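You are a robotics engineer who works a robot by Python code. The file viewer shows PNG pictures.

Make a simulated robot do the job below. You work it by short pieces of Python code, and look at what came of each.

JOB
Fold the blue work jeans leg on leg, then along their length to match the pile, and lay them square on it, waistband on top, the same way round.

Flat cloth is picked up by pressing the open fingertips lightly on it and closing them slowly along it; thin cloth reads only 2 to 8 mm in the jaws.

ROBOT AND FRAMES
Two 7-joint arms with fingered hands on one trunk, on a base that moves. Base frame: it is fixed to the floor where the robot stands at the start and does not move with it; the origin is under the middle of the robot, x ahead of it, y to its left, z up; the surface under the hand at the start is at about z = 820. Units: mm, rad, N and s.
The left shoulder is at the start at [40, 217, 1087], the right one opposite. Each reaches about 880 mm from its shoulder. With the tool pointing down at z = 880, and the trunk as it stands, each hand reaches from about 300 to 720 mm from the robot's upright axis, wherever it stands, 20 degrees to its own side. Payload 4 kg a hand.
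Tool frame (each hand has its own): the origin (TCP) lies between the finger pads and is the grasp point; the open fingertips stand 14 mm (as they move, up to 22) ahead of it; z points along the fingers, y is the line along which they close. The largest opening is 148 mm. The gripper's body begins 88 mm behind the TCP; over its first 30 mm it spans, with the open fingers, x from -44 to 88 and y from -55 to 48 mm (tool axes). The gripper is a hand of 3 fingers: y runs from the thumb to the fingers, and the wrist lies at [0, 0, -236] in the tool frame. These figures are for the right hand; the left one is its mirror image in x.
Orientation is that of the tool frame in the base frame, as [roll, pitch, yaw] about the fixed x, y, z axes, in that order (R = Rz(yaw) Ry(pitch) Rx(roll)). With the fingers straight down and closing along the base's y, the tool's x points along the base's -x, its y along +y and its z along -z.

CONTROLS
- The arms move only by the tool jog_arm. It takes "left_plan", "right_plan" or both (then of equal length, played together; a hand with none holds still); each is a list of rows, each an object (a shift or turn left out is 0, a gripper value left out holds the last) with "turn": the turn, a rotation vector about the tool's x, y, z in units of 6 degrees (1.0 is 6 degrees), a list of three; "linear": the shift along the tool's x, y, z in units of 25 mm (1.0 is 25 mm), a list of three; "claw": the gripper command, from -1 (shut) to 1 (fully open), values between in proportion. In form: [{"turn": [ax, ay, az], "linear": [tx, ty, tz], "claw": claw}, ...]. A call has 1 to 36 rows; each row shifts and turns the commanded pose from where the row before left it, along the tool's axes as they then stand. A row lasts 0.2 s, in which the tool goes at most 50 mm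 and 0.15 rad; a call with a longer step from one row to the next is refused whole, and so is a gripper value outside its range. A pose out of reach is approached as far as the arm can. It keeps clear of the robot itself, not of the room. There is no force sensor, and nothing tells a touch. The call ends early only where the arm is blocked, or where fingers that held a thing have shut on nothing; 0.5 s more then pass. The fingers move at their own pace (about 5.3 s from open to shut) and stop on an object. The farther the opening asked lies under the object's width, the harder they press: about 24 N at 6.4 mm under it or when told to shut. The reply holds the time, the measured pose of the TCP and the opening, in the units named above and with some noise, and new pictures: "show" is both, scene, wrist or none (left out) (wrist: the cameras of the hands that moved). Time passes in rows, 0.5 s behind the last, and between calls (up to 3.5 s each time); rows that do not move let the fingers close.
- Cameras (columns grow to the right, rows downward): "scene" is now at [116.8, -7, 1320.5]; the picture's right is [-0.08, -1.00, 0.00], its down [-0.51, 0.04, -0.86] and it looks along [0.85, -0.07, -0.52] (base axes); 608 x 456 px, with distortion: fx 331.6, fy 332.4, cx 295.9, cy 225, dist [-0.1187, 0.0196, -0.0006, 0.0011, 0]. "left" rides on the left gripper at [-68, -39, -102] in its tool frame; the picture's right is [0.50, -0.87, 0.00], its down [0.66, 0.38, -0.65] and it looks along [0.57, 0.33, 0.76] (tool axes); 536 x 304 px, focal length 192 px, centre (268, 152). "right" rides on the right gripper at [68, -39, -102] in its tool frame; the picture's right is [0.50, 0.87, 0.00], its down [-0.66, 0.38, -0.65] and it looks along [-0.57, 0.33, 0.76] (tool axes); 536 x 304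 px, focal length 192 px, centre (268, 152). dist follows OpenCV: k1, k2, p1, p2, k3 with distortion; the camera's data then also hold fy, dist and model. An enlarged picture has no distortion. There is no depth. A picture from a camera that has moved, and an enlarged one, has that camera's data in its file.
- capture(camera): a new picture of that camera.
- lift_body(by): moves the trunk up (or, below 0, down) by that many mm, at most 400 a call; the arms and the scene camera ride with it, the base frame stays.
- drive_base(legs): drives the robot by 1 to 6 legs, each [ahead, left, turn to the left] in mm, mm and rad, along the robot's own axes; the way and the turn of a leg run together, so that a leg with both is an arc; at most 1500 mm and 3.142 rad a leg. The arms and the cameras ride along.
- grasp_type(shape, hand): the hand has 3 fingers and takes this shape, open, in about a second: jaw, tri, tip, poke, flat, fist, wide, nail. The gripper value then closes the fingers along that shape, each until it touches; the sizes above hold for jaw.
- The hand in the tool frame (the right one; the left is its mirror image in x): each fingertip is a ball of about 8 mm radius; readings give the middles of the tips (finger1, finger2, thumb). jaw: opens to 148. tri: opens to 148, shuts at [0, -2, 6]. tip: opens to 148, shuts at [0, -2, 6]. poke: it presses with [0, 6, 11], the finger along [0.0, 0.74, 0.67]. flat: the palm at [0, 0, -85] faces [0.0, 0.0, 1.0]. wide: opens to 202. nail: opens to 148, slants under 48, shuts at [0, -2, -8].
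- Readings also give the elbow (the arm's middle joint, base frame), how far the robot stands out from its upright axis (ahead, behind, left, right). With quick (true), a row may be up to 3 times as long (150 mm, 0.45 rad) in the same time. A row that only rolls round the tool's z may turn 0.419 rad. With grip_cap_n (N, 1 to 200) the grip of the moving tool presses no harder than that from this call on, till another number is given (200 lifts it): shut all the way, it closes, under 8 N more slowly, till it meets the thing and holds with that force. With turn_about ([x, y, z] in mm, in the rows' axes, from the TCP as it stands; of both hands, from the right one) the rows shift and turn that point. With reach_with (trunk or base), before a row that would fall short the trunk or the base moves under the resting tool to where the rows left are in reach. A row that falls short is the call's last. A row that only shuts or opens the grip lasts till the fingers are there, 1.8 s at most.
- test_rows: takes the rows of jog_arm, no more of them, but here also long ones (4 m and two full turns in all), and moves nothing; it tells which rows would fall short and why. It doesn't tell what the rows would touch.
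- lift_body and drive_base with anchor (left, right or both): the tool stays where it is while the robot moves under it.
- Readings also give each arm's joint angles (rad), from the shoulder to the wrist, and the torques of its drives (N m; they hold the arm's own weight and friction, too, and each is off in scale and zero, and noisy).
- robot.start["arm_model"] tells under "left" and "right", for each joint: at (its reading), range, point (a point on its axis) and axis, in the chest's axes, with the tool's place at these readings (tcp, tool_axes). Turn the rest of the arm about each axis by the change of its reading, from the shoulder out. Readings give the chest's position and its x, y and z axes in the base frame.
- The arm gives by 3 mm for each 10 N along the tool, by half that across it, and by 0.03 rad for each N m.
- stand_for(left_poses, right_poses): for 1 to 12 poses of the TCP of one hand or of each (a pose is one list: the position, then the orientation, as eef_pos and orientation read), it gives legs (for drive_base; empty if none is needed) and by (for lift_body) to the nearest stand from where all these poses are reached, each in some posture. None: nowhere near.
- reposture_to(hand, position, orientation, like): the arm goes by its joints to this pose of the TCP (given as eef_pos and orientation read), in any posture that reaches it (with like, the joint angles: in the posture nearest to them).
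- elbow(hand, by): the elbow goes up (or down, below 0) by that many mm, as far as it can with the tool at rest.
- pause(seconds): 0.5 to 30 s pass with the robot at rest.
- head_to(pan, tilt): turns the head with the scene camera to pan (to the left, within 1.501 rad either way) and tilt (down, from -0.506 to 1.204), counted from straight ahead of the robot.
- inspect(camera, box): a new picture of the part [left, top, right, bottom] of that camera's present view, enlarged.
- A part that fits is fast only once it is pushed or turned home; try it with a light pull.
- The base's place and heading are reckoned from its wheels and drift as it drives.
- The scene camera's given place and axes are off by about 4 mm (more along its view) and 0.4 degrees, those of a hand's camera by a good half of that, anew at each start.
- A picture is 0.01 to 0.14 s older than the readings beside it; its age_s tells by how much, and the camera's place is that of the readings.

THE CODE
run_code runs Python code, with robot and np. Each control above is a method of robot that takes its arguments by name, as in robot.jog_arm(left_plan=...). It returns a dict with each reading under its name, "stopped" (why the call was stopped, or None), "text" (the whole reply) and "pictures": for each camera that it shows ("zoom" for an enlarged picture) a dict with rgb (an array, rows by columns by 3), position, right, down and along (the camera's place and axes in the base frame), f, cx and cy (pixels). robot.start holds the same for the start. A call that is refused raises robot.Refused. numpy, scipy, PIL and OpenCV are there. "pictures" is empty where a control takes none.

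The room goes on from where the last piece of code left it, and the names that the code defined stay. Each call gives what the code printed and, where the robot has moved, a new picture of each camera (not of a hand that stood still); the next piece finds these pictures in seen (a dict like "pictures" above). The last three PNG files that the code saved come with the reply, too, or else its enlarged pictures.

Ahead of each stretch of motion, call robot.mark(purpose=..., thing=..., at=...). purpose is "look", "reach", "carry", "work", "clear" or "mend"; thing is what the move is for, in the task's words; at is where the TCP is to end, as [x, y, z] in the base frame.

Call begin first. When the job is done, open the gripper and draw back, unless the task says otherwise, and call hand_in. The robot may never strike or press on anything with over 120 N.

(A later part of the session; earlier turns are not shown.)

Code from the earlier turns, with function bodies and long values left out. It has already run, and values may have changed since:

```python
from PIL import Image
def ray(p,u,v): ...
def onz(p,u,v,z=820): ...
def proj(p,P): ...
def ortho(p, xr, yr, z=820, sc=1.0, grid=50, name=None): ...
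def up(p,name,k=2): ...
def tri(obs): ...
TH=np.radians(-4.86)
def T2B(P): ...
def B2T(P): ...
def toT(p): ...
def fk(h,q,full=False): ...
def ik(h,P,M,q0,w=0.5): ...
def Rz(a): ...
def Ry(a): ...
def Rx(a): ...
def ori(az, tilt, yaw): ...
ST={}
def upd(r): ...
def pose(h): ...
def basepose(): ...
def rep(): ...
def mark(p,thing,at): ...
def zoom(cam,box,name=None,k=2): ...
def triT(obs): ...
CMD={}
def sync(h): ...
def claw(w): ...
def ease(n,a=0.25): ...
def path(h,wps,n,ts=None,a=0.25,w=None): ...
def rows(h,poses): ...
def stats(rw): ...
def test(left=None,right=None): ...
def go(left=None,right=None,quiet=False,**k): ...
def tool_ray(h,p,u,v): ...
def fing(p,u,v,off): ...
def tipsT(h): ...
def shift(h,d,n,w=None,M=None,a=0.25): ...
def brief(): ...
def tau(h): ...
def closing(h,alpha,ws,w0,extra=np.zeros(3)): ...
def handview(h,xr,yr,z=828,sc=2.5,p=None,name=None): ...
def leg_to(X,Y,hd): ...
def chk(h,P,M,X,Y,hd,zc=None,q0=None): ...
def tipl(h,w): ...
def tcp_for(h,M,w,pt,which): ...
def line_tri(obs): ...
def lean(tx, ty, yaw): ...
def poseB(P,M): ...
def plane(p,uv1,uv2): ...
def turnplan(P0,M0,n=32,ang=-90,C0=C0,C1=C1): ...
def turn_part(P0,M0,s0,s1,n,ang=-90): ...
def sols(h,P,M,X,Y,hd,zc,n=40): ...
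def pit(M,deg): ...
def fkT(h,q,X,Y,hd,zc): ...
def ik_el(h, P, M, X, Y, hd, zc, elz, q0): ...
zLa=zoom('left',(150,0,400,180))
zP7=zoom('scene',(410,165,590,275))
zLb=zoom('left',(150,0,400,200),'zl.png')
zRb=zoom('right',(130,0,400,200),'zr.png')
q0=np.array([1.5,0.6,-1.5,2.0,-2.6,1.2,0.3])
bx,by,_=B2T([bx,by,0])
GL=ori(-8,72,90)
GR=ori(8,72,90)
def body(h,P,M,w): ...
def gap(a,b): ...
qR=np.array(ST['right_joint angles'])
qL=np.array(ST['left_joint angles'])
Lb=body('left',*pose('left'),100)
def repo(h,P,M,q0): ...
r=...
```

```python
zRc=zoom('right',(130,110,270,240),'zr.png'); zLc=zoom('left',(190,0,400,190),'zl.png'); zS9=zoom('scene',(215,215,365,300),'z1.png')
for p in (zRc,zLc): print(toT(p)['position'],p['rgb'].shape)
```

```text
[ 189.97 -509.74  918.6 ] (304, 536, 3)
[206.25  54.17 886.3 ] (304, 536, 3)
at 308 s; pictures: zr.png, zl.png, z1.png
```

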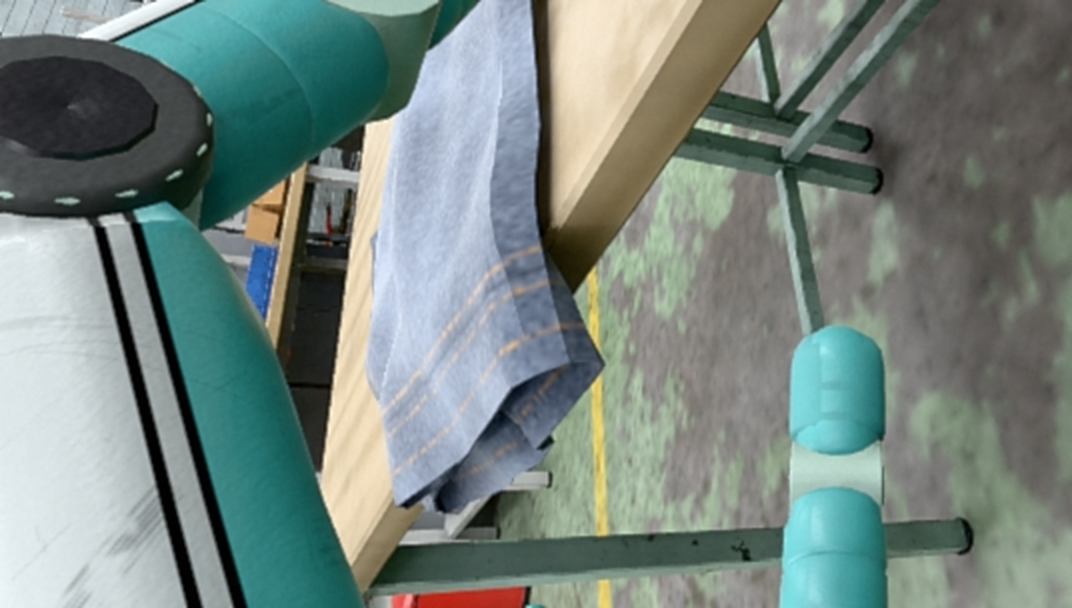

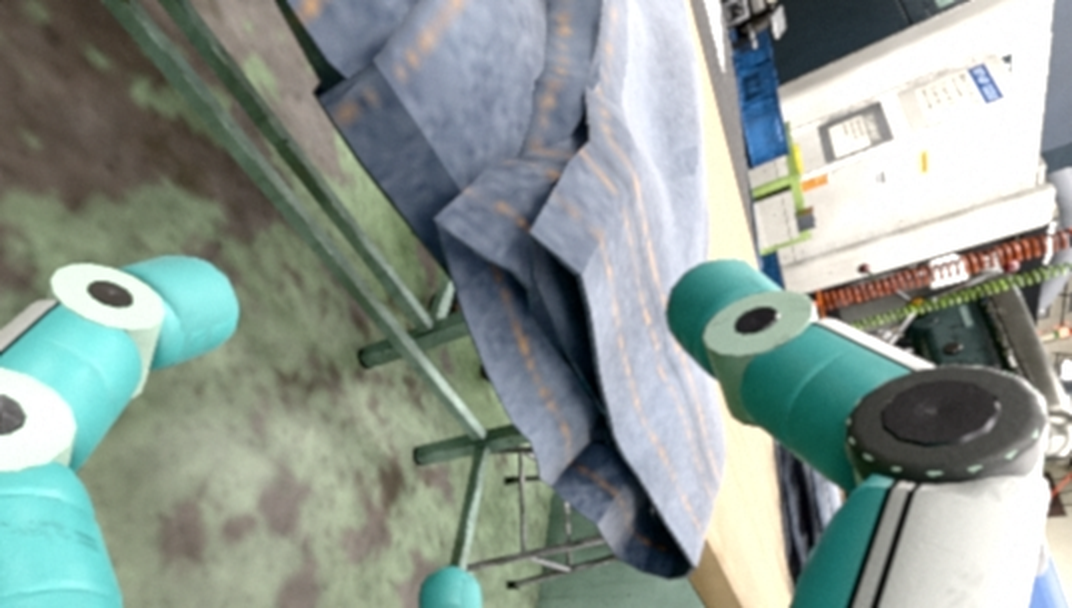

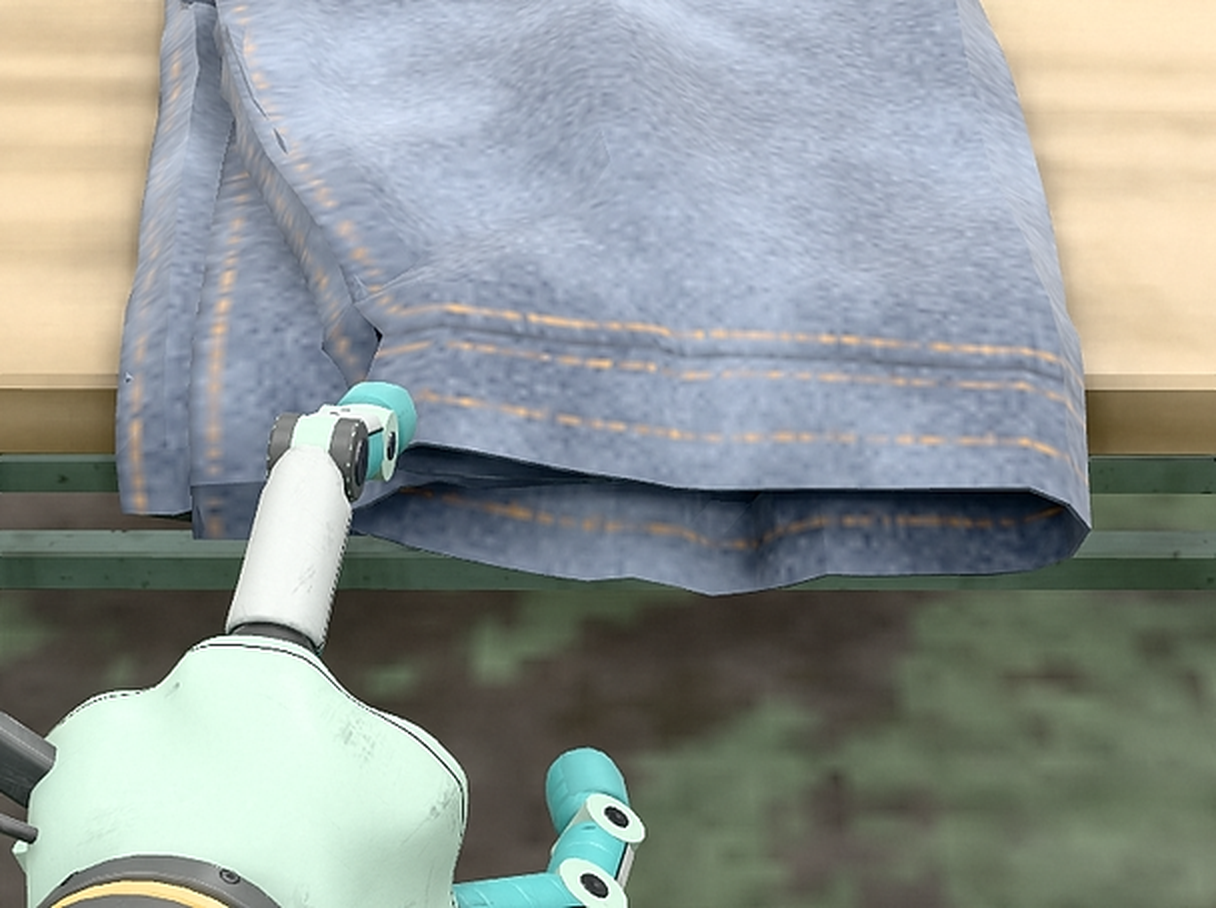

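```python
print('hem corner',triT([(zLc,316/2,94/2),(zS9,193/2,538/2),(zLa,245/2,178/2),(zLb,415/2,65/2)]))
print('kink',triT([(zLc,553/2,485/2),(zS9,715/2,596/2),(zRb,445/2,317/2)]))
print('right low',triT([(zRc,605/2,367/2),(zS9,1075/2,553/2)]))
print('right corner',triT([(zRc,570/2,362/2),(zS9,1091/2,527/2)]))
print('right top',triT([(zRc,512/2,388/2),(zS9,1030/2,487/2)]))
print('top mid',triT([(zLc,608/2,425/2),(zS9,690/2,487/2)]))
# hem fold lower line, assuming it runs along Y'
p=toT(zLc); o=np.array(p['position'])
for u,v in [(316,94),(380,185),(440,268)]:
    d=ray(p,u/2,v/2); print([np.round(o+d*(X-o[0])/d[0]) for X in (350,356)])
print('table edge R',[np.round(onz(toT(zRc),u/2,v/2,820),1) for u,v in [(690,0),(600,143)]],[np.round(onz(toT(zS9),u/2,v/2,820),1) for u,v in [(50,374),(1150,375)]])
p=toT(zRc); o=np.array(p['position'])
for u,v in [(705,0),(552,235),(782,0),(575,290)]:
    d=ray(p,u/2,v/2); print([np.round(o+d*(X-o[0])/d[0]) for X in (388,391)])
```

```text
hem corner (array([351.38,  27.9 , 799.06]), [0.9, 1.8, 2.3, 1.1])
kink (array([ 335.43, -111.  ,  793.09]), [2.2, 2.9, 2.2])
right low (array([ 338.11, -201.93,  801.52]), [2.0, 2.0])
right corner (array([ 336.56, -204.76,  814.19]), [0.2, 0.2])
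right top (array([ 332.97, -187.47,  830.13]), [0.2, 0.2])
top mid (array([ 348.36, -101.61,  818.83]), [0.6, 0.6])
[array([350.,  28., 799.]), array([356.,  27., 795.])]
[array([350.,   4., 799.]), array([356.,   2., 795.])]
[array([350., -23., 799.]), array([356., -26., 796.])]
table edge R [array([ 395.5, -337.5,  820. ]), array([ 397.7, -259.2,  820. ])] [array([397. ,  73.7, 820. ]), array([ 394.9, -228.8,  820. ])]
[array([ 388., -345.,  820.]), array([ 391., -343.,  818.])]
[array([ 388., -210.,  822.]), array([ 391., -205.,  820.])]
[array([ 388., -354.,  798.]), array([ 391., -352.,  796.])]
[array([ 388., -169.,  799.]), array([ 391., -164.,  797.])]
at 308 s; pictures: none, as the robot has not moved
```

```python
CMD['left'][2]=100; CMD['right'][2]=100
n=26
pr=path('right',[((272,-250,822),GR),((288,-165,808),GR),((320,-156,806.5),GR),((372,-156,806.5),GR)],n,w=96,ts=[0,0.36,0.6,0.77,1])
hold=[(CMD['left'][0],CMD['left'][1],96)]*12
pl=hold+path('left',[((292,-24,809),GL),((320,-24,806.5),GL),((372,-24,806.5),GL)],n-12,w=96)
r=test(left=pl,right=pr)
print([int(gap(body('left',*a),body('right',*b))) for a,b in zip(pl,pr)])
```

```text
{'left_plan': (np.float64(9.3), np.float64(0.002)), 'right_plan': (np.float64(26.3), np.float64(0.0))}
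every row is in reach
left fingertips at the last pose, as now bent (base frame): [[376.0, -5.0, 777.0], [354.0, -102.0, 777.0], [392.0, -60.0, 859.0]]
right fingertips at the last pose, as now bent (base frame): [[357.0, -236.0, 778.0], [352.0, -137.0, 778.0], [382.0, -185.0, 860.0]]
[265, 258, 247, 231, 211, 188, 162, 137, 113, 91, 69, 46, 25, 9, 0, -3, -6, -7, -7, -7, -6, -7, -7, -7, -7, -7]
at 308 s; pictures: scene
```

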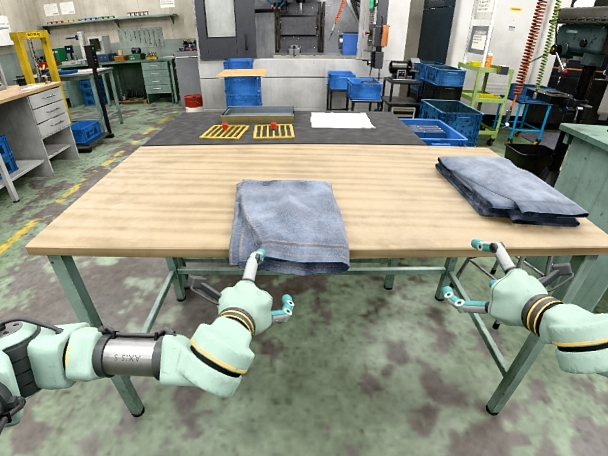

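```python
p=toT(zS9); o=np.array(p['position'])
for u,v,X in [(646,825,262),(628,868,232),(587,785,275)]:
    d=ray(p,u/2,v/2); print(np.round(o+d*(X-o[0])/d[0],1))
print(tipsT('left'),pose('left')[0])
```

```text
[262.  -90.2 783.7]
[232.  -86.1 800.5]
[275.  -75.8 784.2]
[[283.8   25.32 788.65]
 [270.53 -73.49 788.15]
 [303.31 -28.29 871.06]] [280.1  -24.76 818.  ]
at 308 s; pictures: none, as the robot has not moved
```

```python
pr=path('right',[((272,-250,822),GR),((288,-170,808),GR),((320,-160,806.5),GR),((371,-160,806.5),GR)],n,w=96,ts=[0,0.36,0.6,0.77,1])
pl=hold+path('left',[((292,-21,809),GL),((320,-20,806.5),GL),((371,-20,806.5),GL)],n-12,w=96)
mark("reach","folded jeans at the waistband end",(372,-30,832))
r=go(left=pl,right=pr,quiet=True); brief()
zS10=zoom('scene',(215,205,365,310),'z1.png'); zLd=zoom('left',(130,0,420,250),'zl.png'); zRd=zoom('right',(120,0,410,250),'zr.png')
```

```text
left err [-0.44  0.83 -0.1 ] rot [ 0.1  -0.13 -0.16] w 95.3
right err [0.45 0.5  0.6 ] rot [-0.1  -0.13  0.06] w 96.1
["left joints allow a turn about the tool's z of: [2.618, -3.316]", "right joints allow a turn about the tool's z of: [2.967, -2.618]"]
   left tips z [778.07 777.85 856.74] tau [18.08  2.15  7.21  2.26 -0.69 -0.27 -0.32] tips [-48.4  27.8   6.4  48.3  27.9   6.2  -0.2 -54.8   5.9] chest 1013.7
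   right tips z [778.84 778.77 857.85] tau [17.03  0.79  6.68  3.22 -0.83 -0.02 -0.14] tips [ 49.1  27.8   6.2 -47.4  27.7   6.1   0.2 -55.3   6.1] chest 1013.7
at 314 s; pictures: scene, right, left, z1.png, zl.png, zr.png
```

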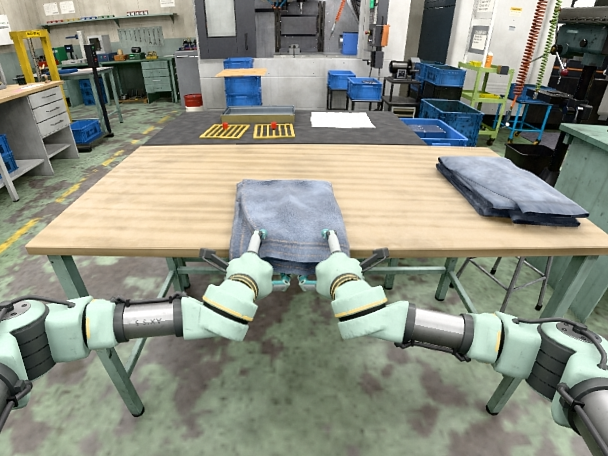

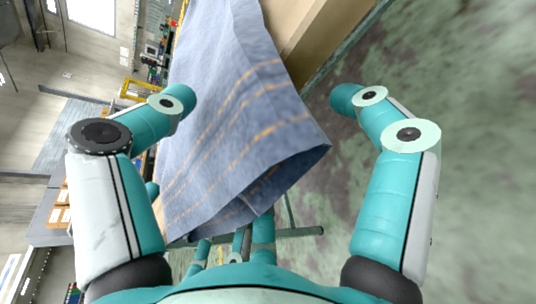

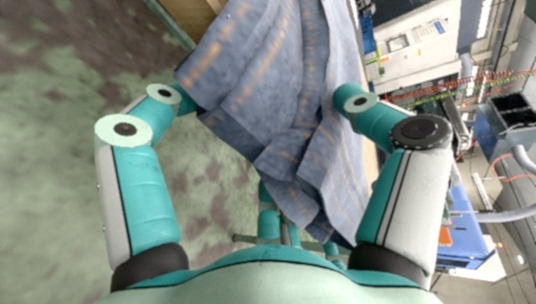

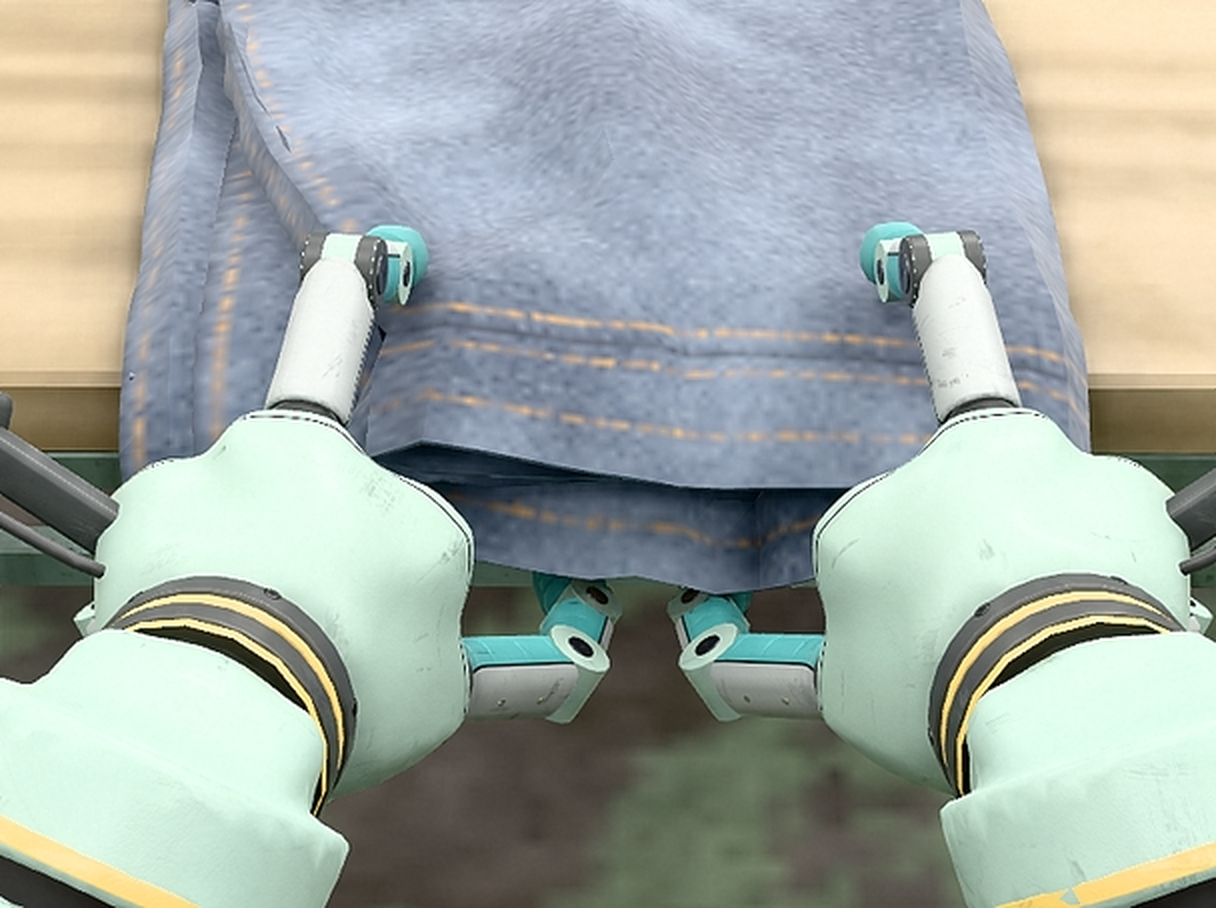

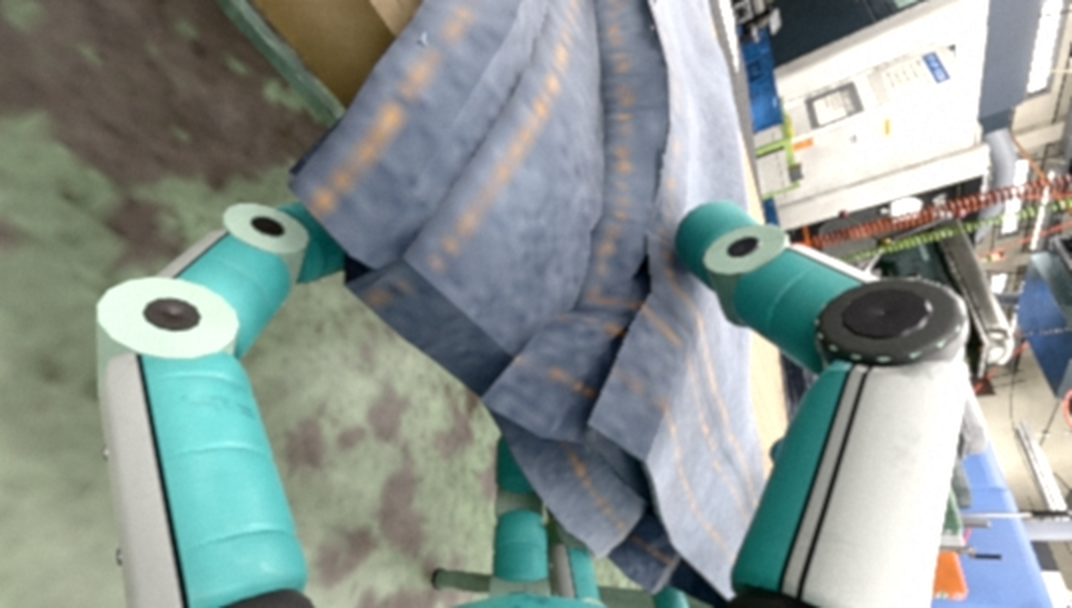

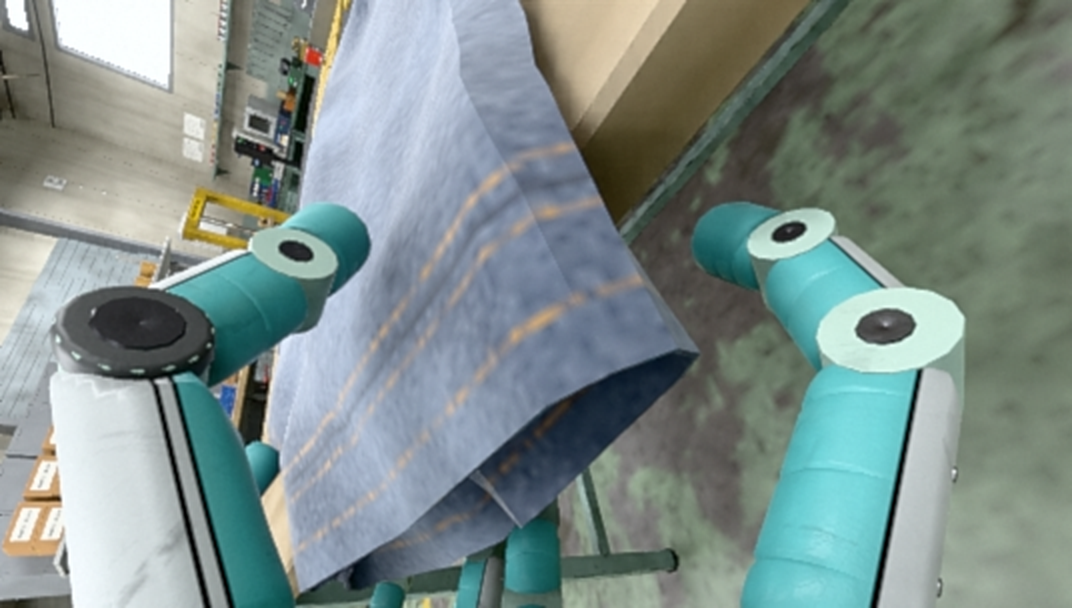

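```python
ws=np.linspace(96,14,17)[1:]
zz=np.interp(ws,[14,20,34,52,74,96],[833,832,828,820,812.5,806.5])
f=np.interp(ws,[14,52,70,88,96],[1,1,0.7,0.1,0])
pl=[(np.array([371.5,-20-13*k,z_]),GL,w) for w,z_,k in zip(ws,zz,f)]
pr=[(np.array([371.5,-160+10*k,z_]),GR,w) for w,z_,k in zip(ws,zz,f)]
pl.append((pl[-1][0],GL,0)); pr.append((pr[-1][0],GR,0))
r=test(left=pl,right=pr)
if 'every row is in reach' in r['text']:
    r=go(left=pl,right=pr,quiet=True); brief()
    zS10=zoom('scene',(215,195,365,300),'z1.png'); zLd=zoom('left',(130,0,420,250),'zl.png'); zRd=zoom('right',(120,0,410,250),'zr.png')
```

```text
{'left_plan': (np.float64(2.8), np.float64(0.0)), 'right_plan': (np.float64(2.4), np.float64(0.0))}
every row is in reach
left fingertips at the last pose, as now bent (base frame): [[375.0, -16.0, 804.0], [354.0, -110.0, 804.0], [390.0, -69.0, 883.0]]
right fingertips at the last pose, as now bent (base frame): [[358.0, -228.0, 805.0], [353.0, -133.0, 805.0], [381.0, -179.0, 885.0]]
left err [ 0.09  0.46 -0.5 ] rot [ 0.04  0.29 -0.16] w 24.6
right err [ 1.3   0.55 -0.2 ] rot [-0.15  0.27  0.06] w 17.3
["left joints allow a turn about the tool's z of: [2.618, -3.316]", "right joints allow a turn about the tool's z of: [2.967, -2.618]"]
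   left tips z [827.34 827.22 849.32] tau [19.08  2.34  7.19  1.73 -0.69 -0.33 -0.34] tips [ -6.9   5.6  -0.5   6.5   5.3   0.8   0.5 -19.4   5.1] chest 1013.7
   right tips z [832.98 831.16 853.54] tau [17.58  1.14  7.09  2.75 -1.06 -0.37 -0.05] tips [  4.5  -1.7   4.6  -4.5   0.4   4.    0.  -23.5   5. ] chest 1013.7
at 319 s; pictures: scene, right, left, z1.png, zl.png, zr.png
```

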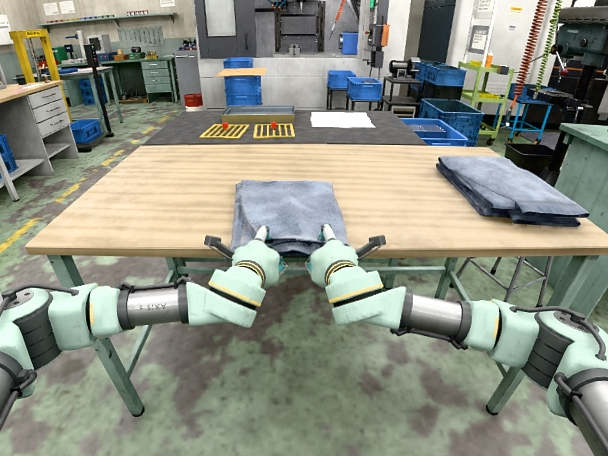

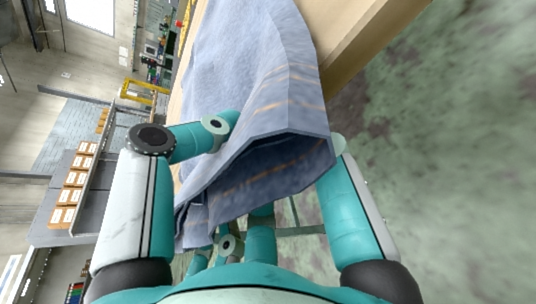

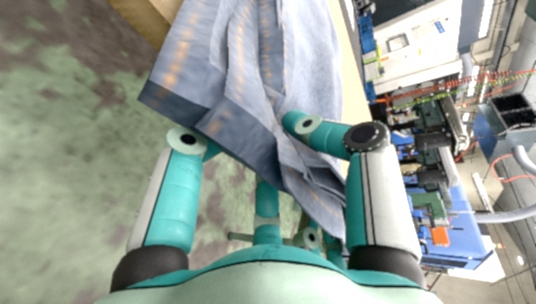

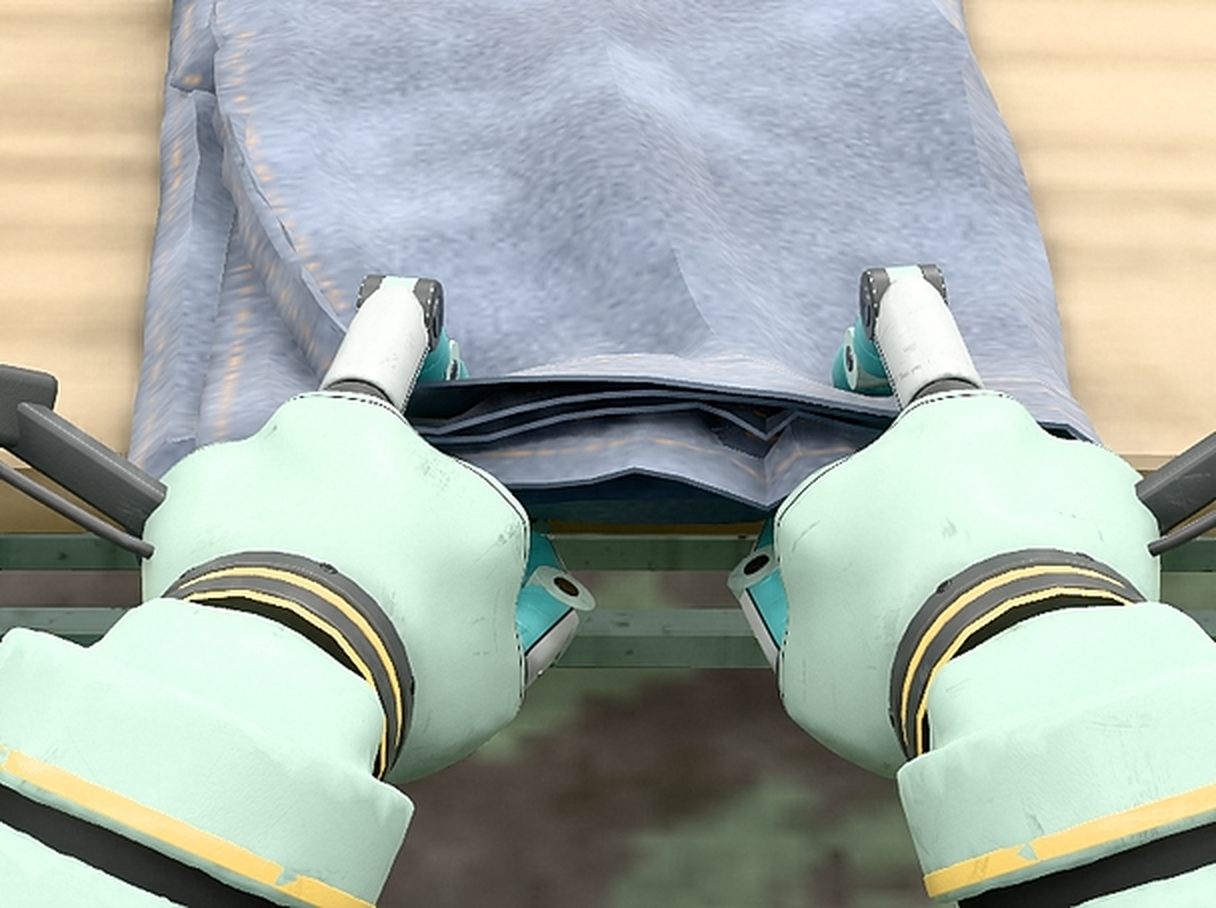

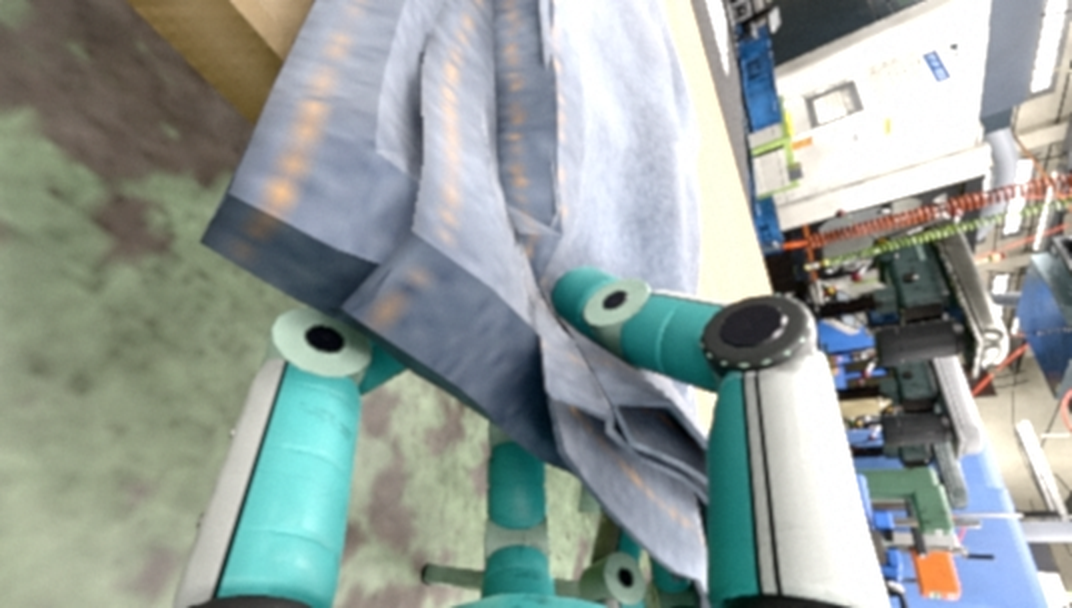

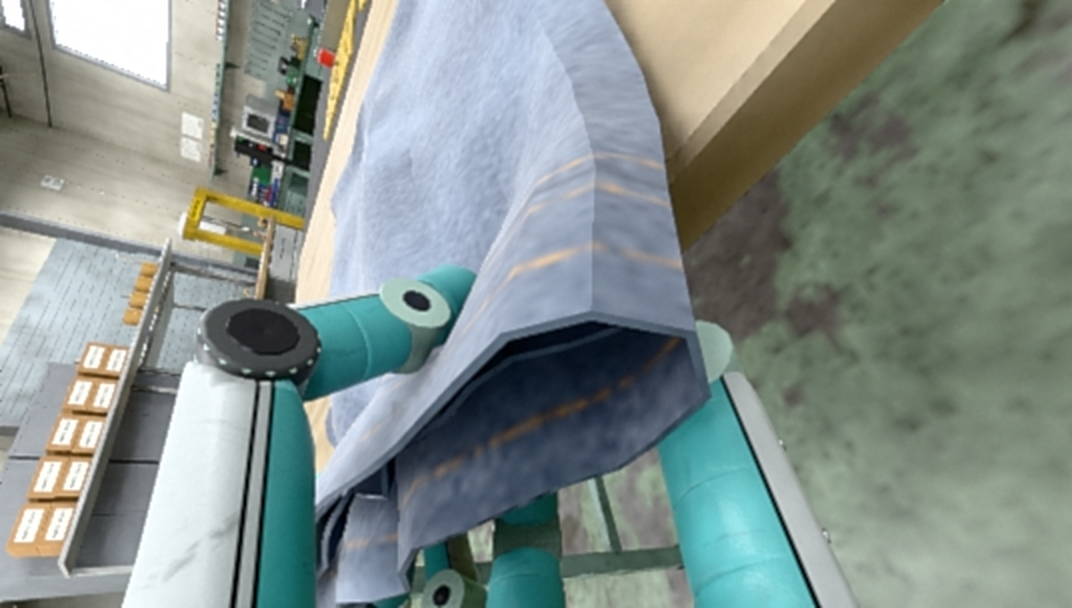

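```python
PLg=CMD['left'][0].copy(); PRg=CMD['right'][0].copy(); SEP=PLg[1]-PRg[1]; print(PLg,PRg,SEP)
def both(wps,n,ts=None,a=0.25,w=None):
    """wps: (X,Ycentre,Z,pitch,yaw) of the middle between the two hands"""
    L=[];R=[]
    for X,Y,Z,pt,yw in wps:
        Rr=Rz(yw); c=np.array([X,Y,Z],float)
        L.append((c+Rr@[0,SEP/2,0],Rr@Ry(pt)@GL)); R.append((c-Rr@[0,SEP/2,0],Rr@Ry(pt)@GR))
    if ts is None:
        c0=(CMD['left'][0]+CMD['right'][0])/2; cs=np.array([c0]+[w_[:3] for w_ in wps],float)
        d=np.maximum(np.linalg.norm(np.diff(cs,axis=0),axis=1),1e-3); ts=np.r_[0,np.cumsum(d)]/d.sum()
    return path('left',L,n,ts=ts,a=a,w=w),path('right',R,n,ts=ts,a=a,w=w)
YC=(PLg[1]+PRg[1])/2
pl,pr=both([(380,YC,875,7,0),(410,YC,945,19,0),(455,YC,1015,30,0)],18)
r=test(left=pl,right=pr)
```

```text
[371.5 -33.  833. ] [ 371.5 -150.   833. ] 117.0
{'left_plan': (np.float64(15.1), np.float64(0.043)), 'right_plan': (np.float64(15.1), np.float64(0.043))}
every row is in reach
left fingertips at the last pose, as now bent (base frame): [[448.0, -63.0, 1010.0], [446.0, -77.0, 1011.0], [468.0, -74.0, 1023.0]]
right fingertips at the last pose, as now bent (base frame): [[445.0, -192.0, 1012.0], [444.0, -182.0, 1012.0], [462.0, -188.0, 1027.0]]
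at 319 s; pictures: scene
```

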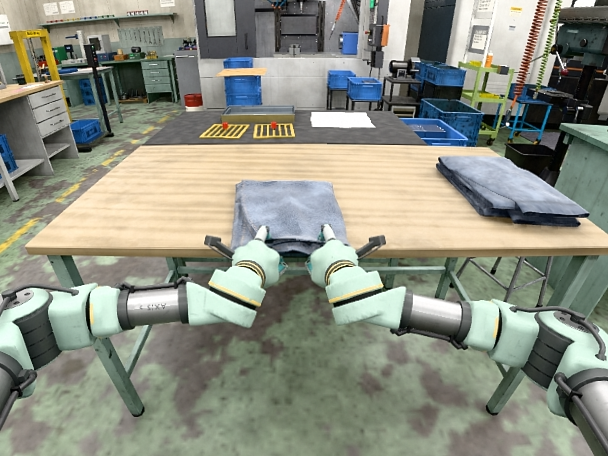

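```python
mark("carry","folded jeans onto the pile",(520,-730,892))
r=go(left=pl,right=pr,quiet=True); brief()
z1=zoom('scene',(190,110,400,290),'z1.png')
```

```text
left err [ 1.32  0.14 -1.4 ] rot [-0.13  0.05  0.38] w 23.8
right err [1.41 0.43 0.3 ] rot [0.02 0.04 0.03] w 16.5
["left joints allow a turn about the tool's z of: [0.873, -5.061]", "right joints allow a turn about the tool's z of: [5.061, -0.873]"]
   left tips z [1007.88 1010.13 1023.9 ] tau [23.12  2.25  5.52  0.93 -0.53  0.29 -0.36] tips [ -7.2   7.1   0.6   7.2   5.4   0.5   0.4 -19.3   3.6] chest 1013.7
   right tips z [1012.73 1012.16 1027.49] tau [22.31  0.99  5.    2.07 -0.64  0.3  -0.01] tips [  4.5  -1.7   4.6  -4.9   0.9   3.9   0.5 -22.1   3.5] chest 1013.7
at 324 s; pictures: scene, right, left, z1.png
```

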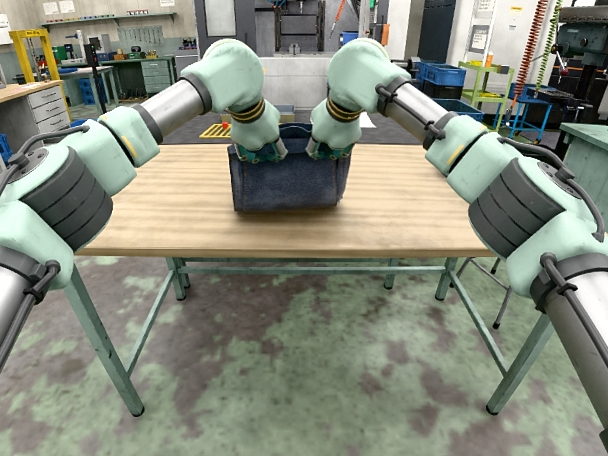

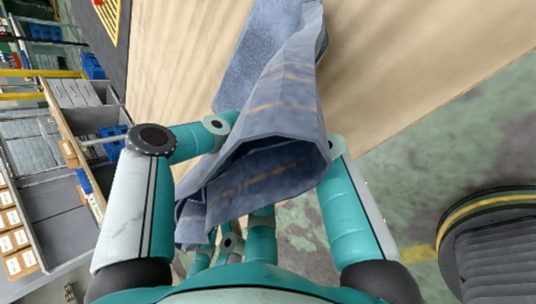

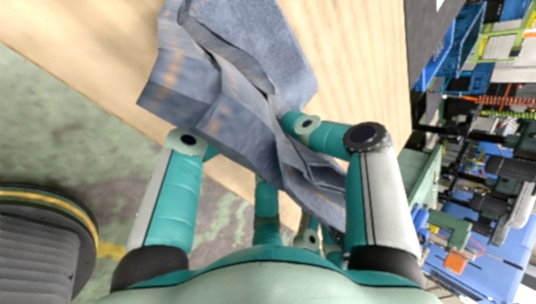

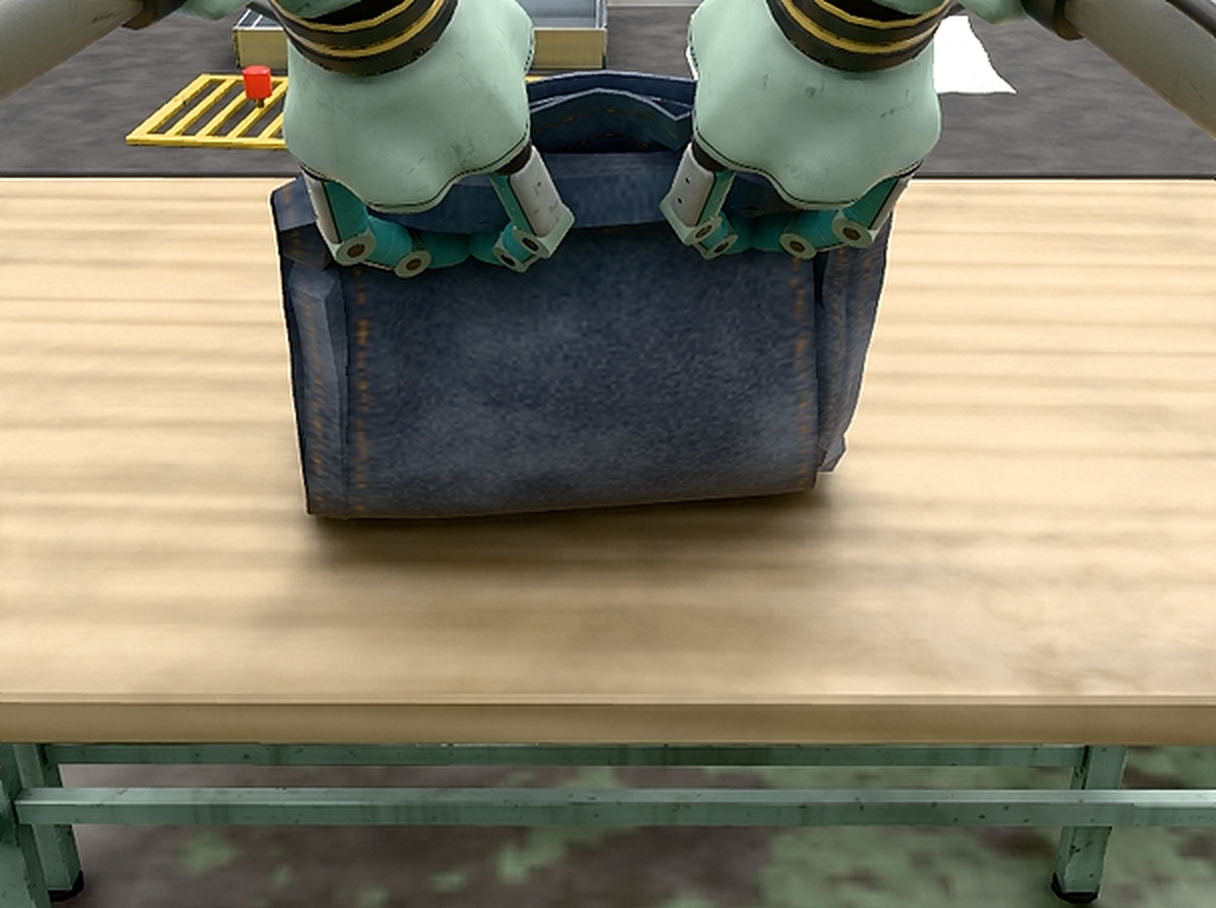

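```python
r=upd(robot.lift_body(by=232)); print(r['stopped'])
sync('left'); sync('right'); rep()
S11=robot.capture(camera='scene')['pictures']['scene']
z1=zoom('scene',(190,110,400,290),'z1.png'); zP=zoom('scene',(390,180,590,330),'z2.png')
```

```text
None
t 328.2 stopped None base (array([-311.01,  -88.67]), np.float64(-0.35391593569049057)) chest z 1245.8
left [ 457.5   -32.56 1243.5 ] z [ 0.66 -0.13 -0.74] y [-0.74  0.04 -0.67] w 23.8 
   q [ 1.8   0.17 -1.38  0.9   1.65 -1.49 -2.03] tau [24.42  2.79  6.22  0.52 -0.6   0.19 -0.31] elb [  80.87  158.42 1335.  ] 
   tips [ -7.2   7.1   0.6   7.2   5.4   0.5  -0.3 -17.7   4.6]
right [ 456.85 -149.93 1245.1 ] z [ 0.66  0.13 -0.74] y [-0.74 -0.04 -0.67] w 16.5 
   q [ 1.75  0.15 -1.23  0.89  1.57 -1.58 -2.05] tau [22.93  0.43  5.53  1.96 -0.75  0.33  0.  ] elb [  83.61 -334.12 1321.  ] 
   tips [  4.5  -1.7   4.6  -4.9   0.9   3.9   0.5 -22.1   3.5]
at 329 s; pictures: scene, right, left, z1.png, z2.png
```

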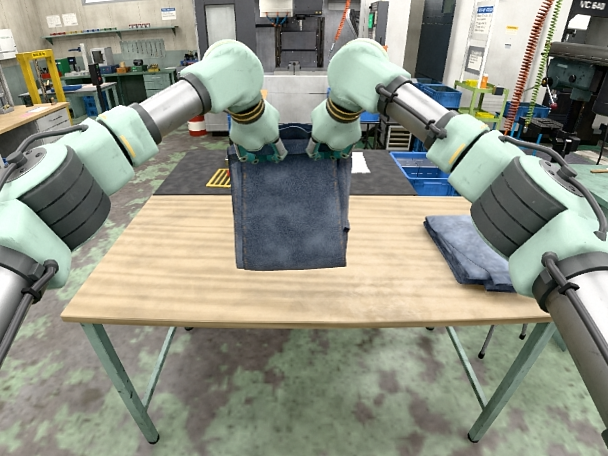

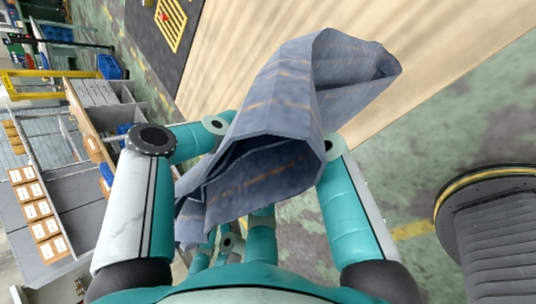

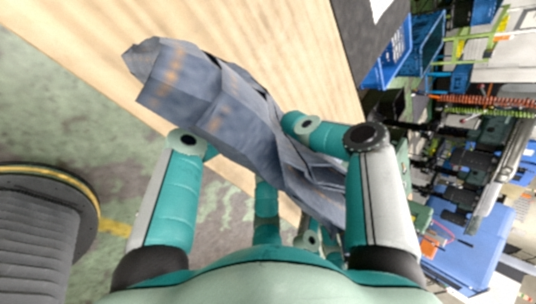

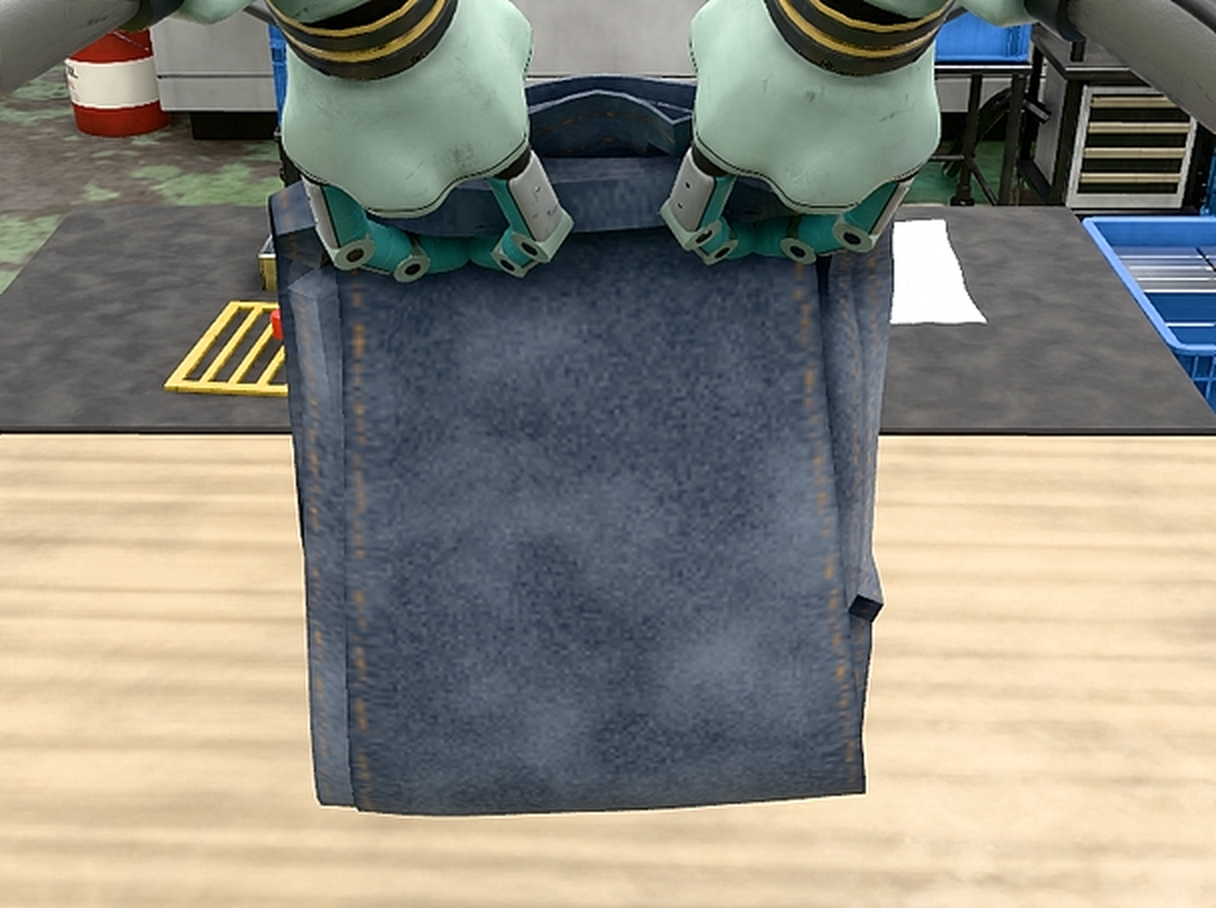

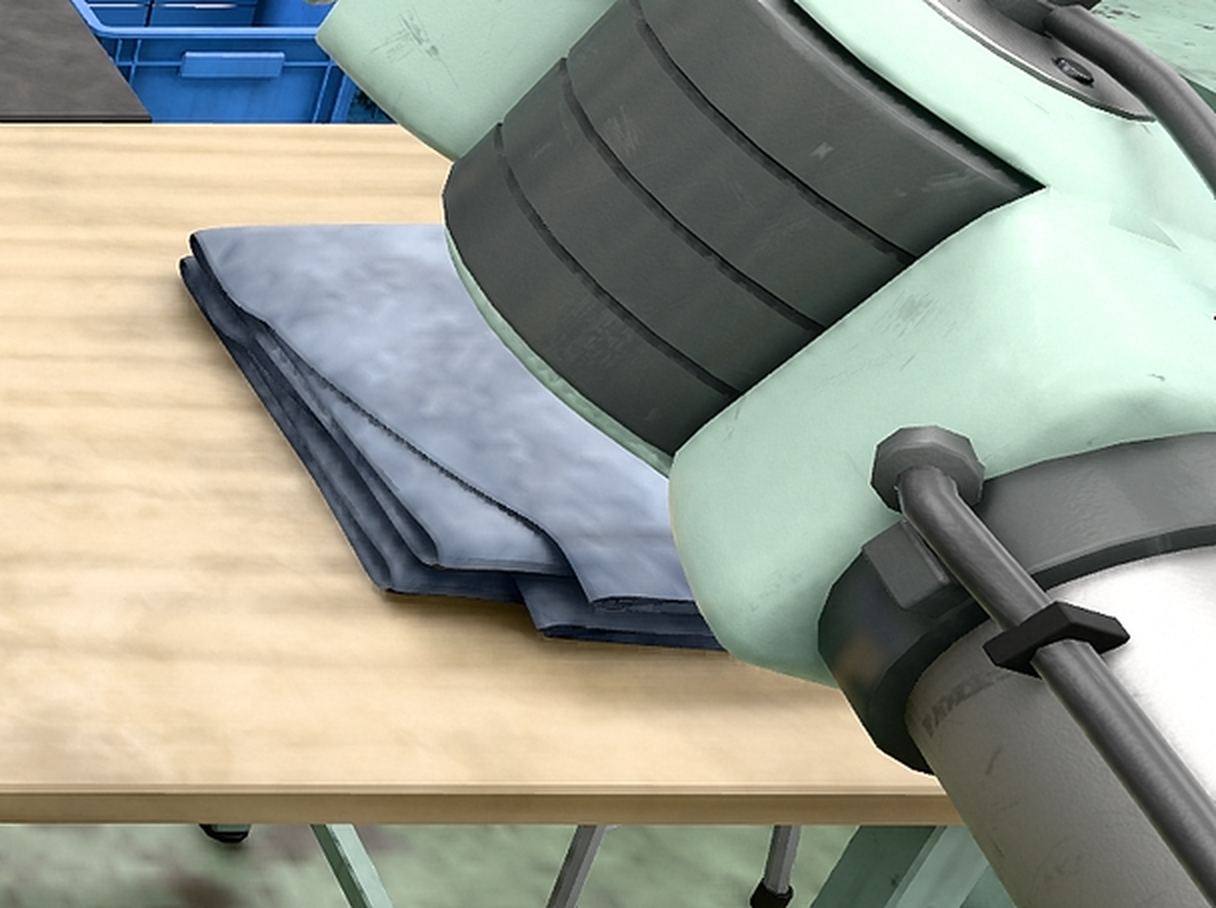

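```python
Lh=seen['left']; Rh=seen['right']
print('bottom left',triT([(z1,318/2,802/2),(Lh,122,56)]))
print('bottom right',triT([(z1,865/2,793/2),(Rh,402,70)]))
up(zP7,'zp7.png',2)
a=ortho(toT(zP7),(440,900),(-900,-520),z=865,sc=2,grid=20); b=ortho(toT(zP),(440,900),(-900,-520),z=865,sc=2,grid=20)
Image.fromarray(np.hstack([a,b])).save('cmp.png')
```

```text
bottom left (array([469.91,  58.05, 932.19]), [2.8, 2.8])
bottom right (array([ 462.27, -219.18,  943.62]), [2.3, 2.3])
at 329 s; pictures: zp7.png, cmp.png
```

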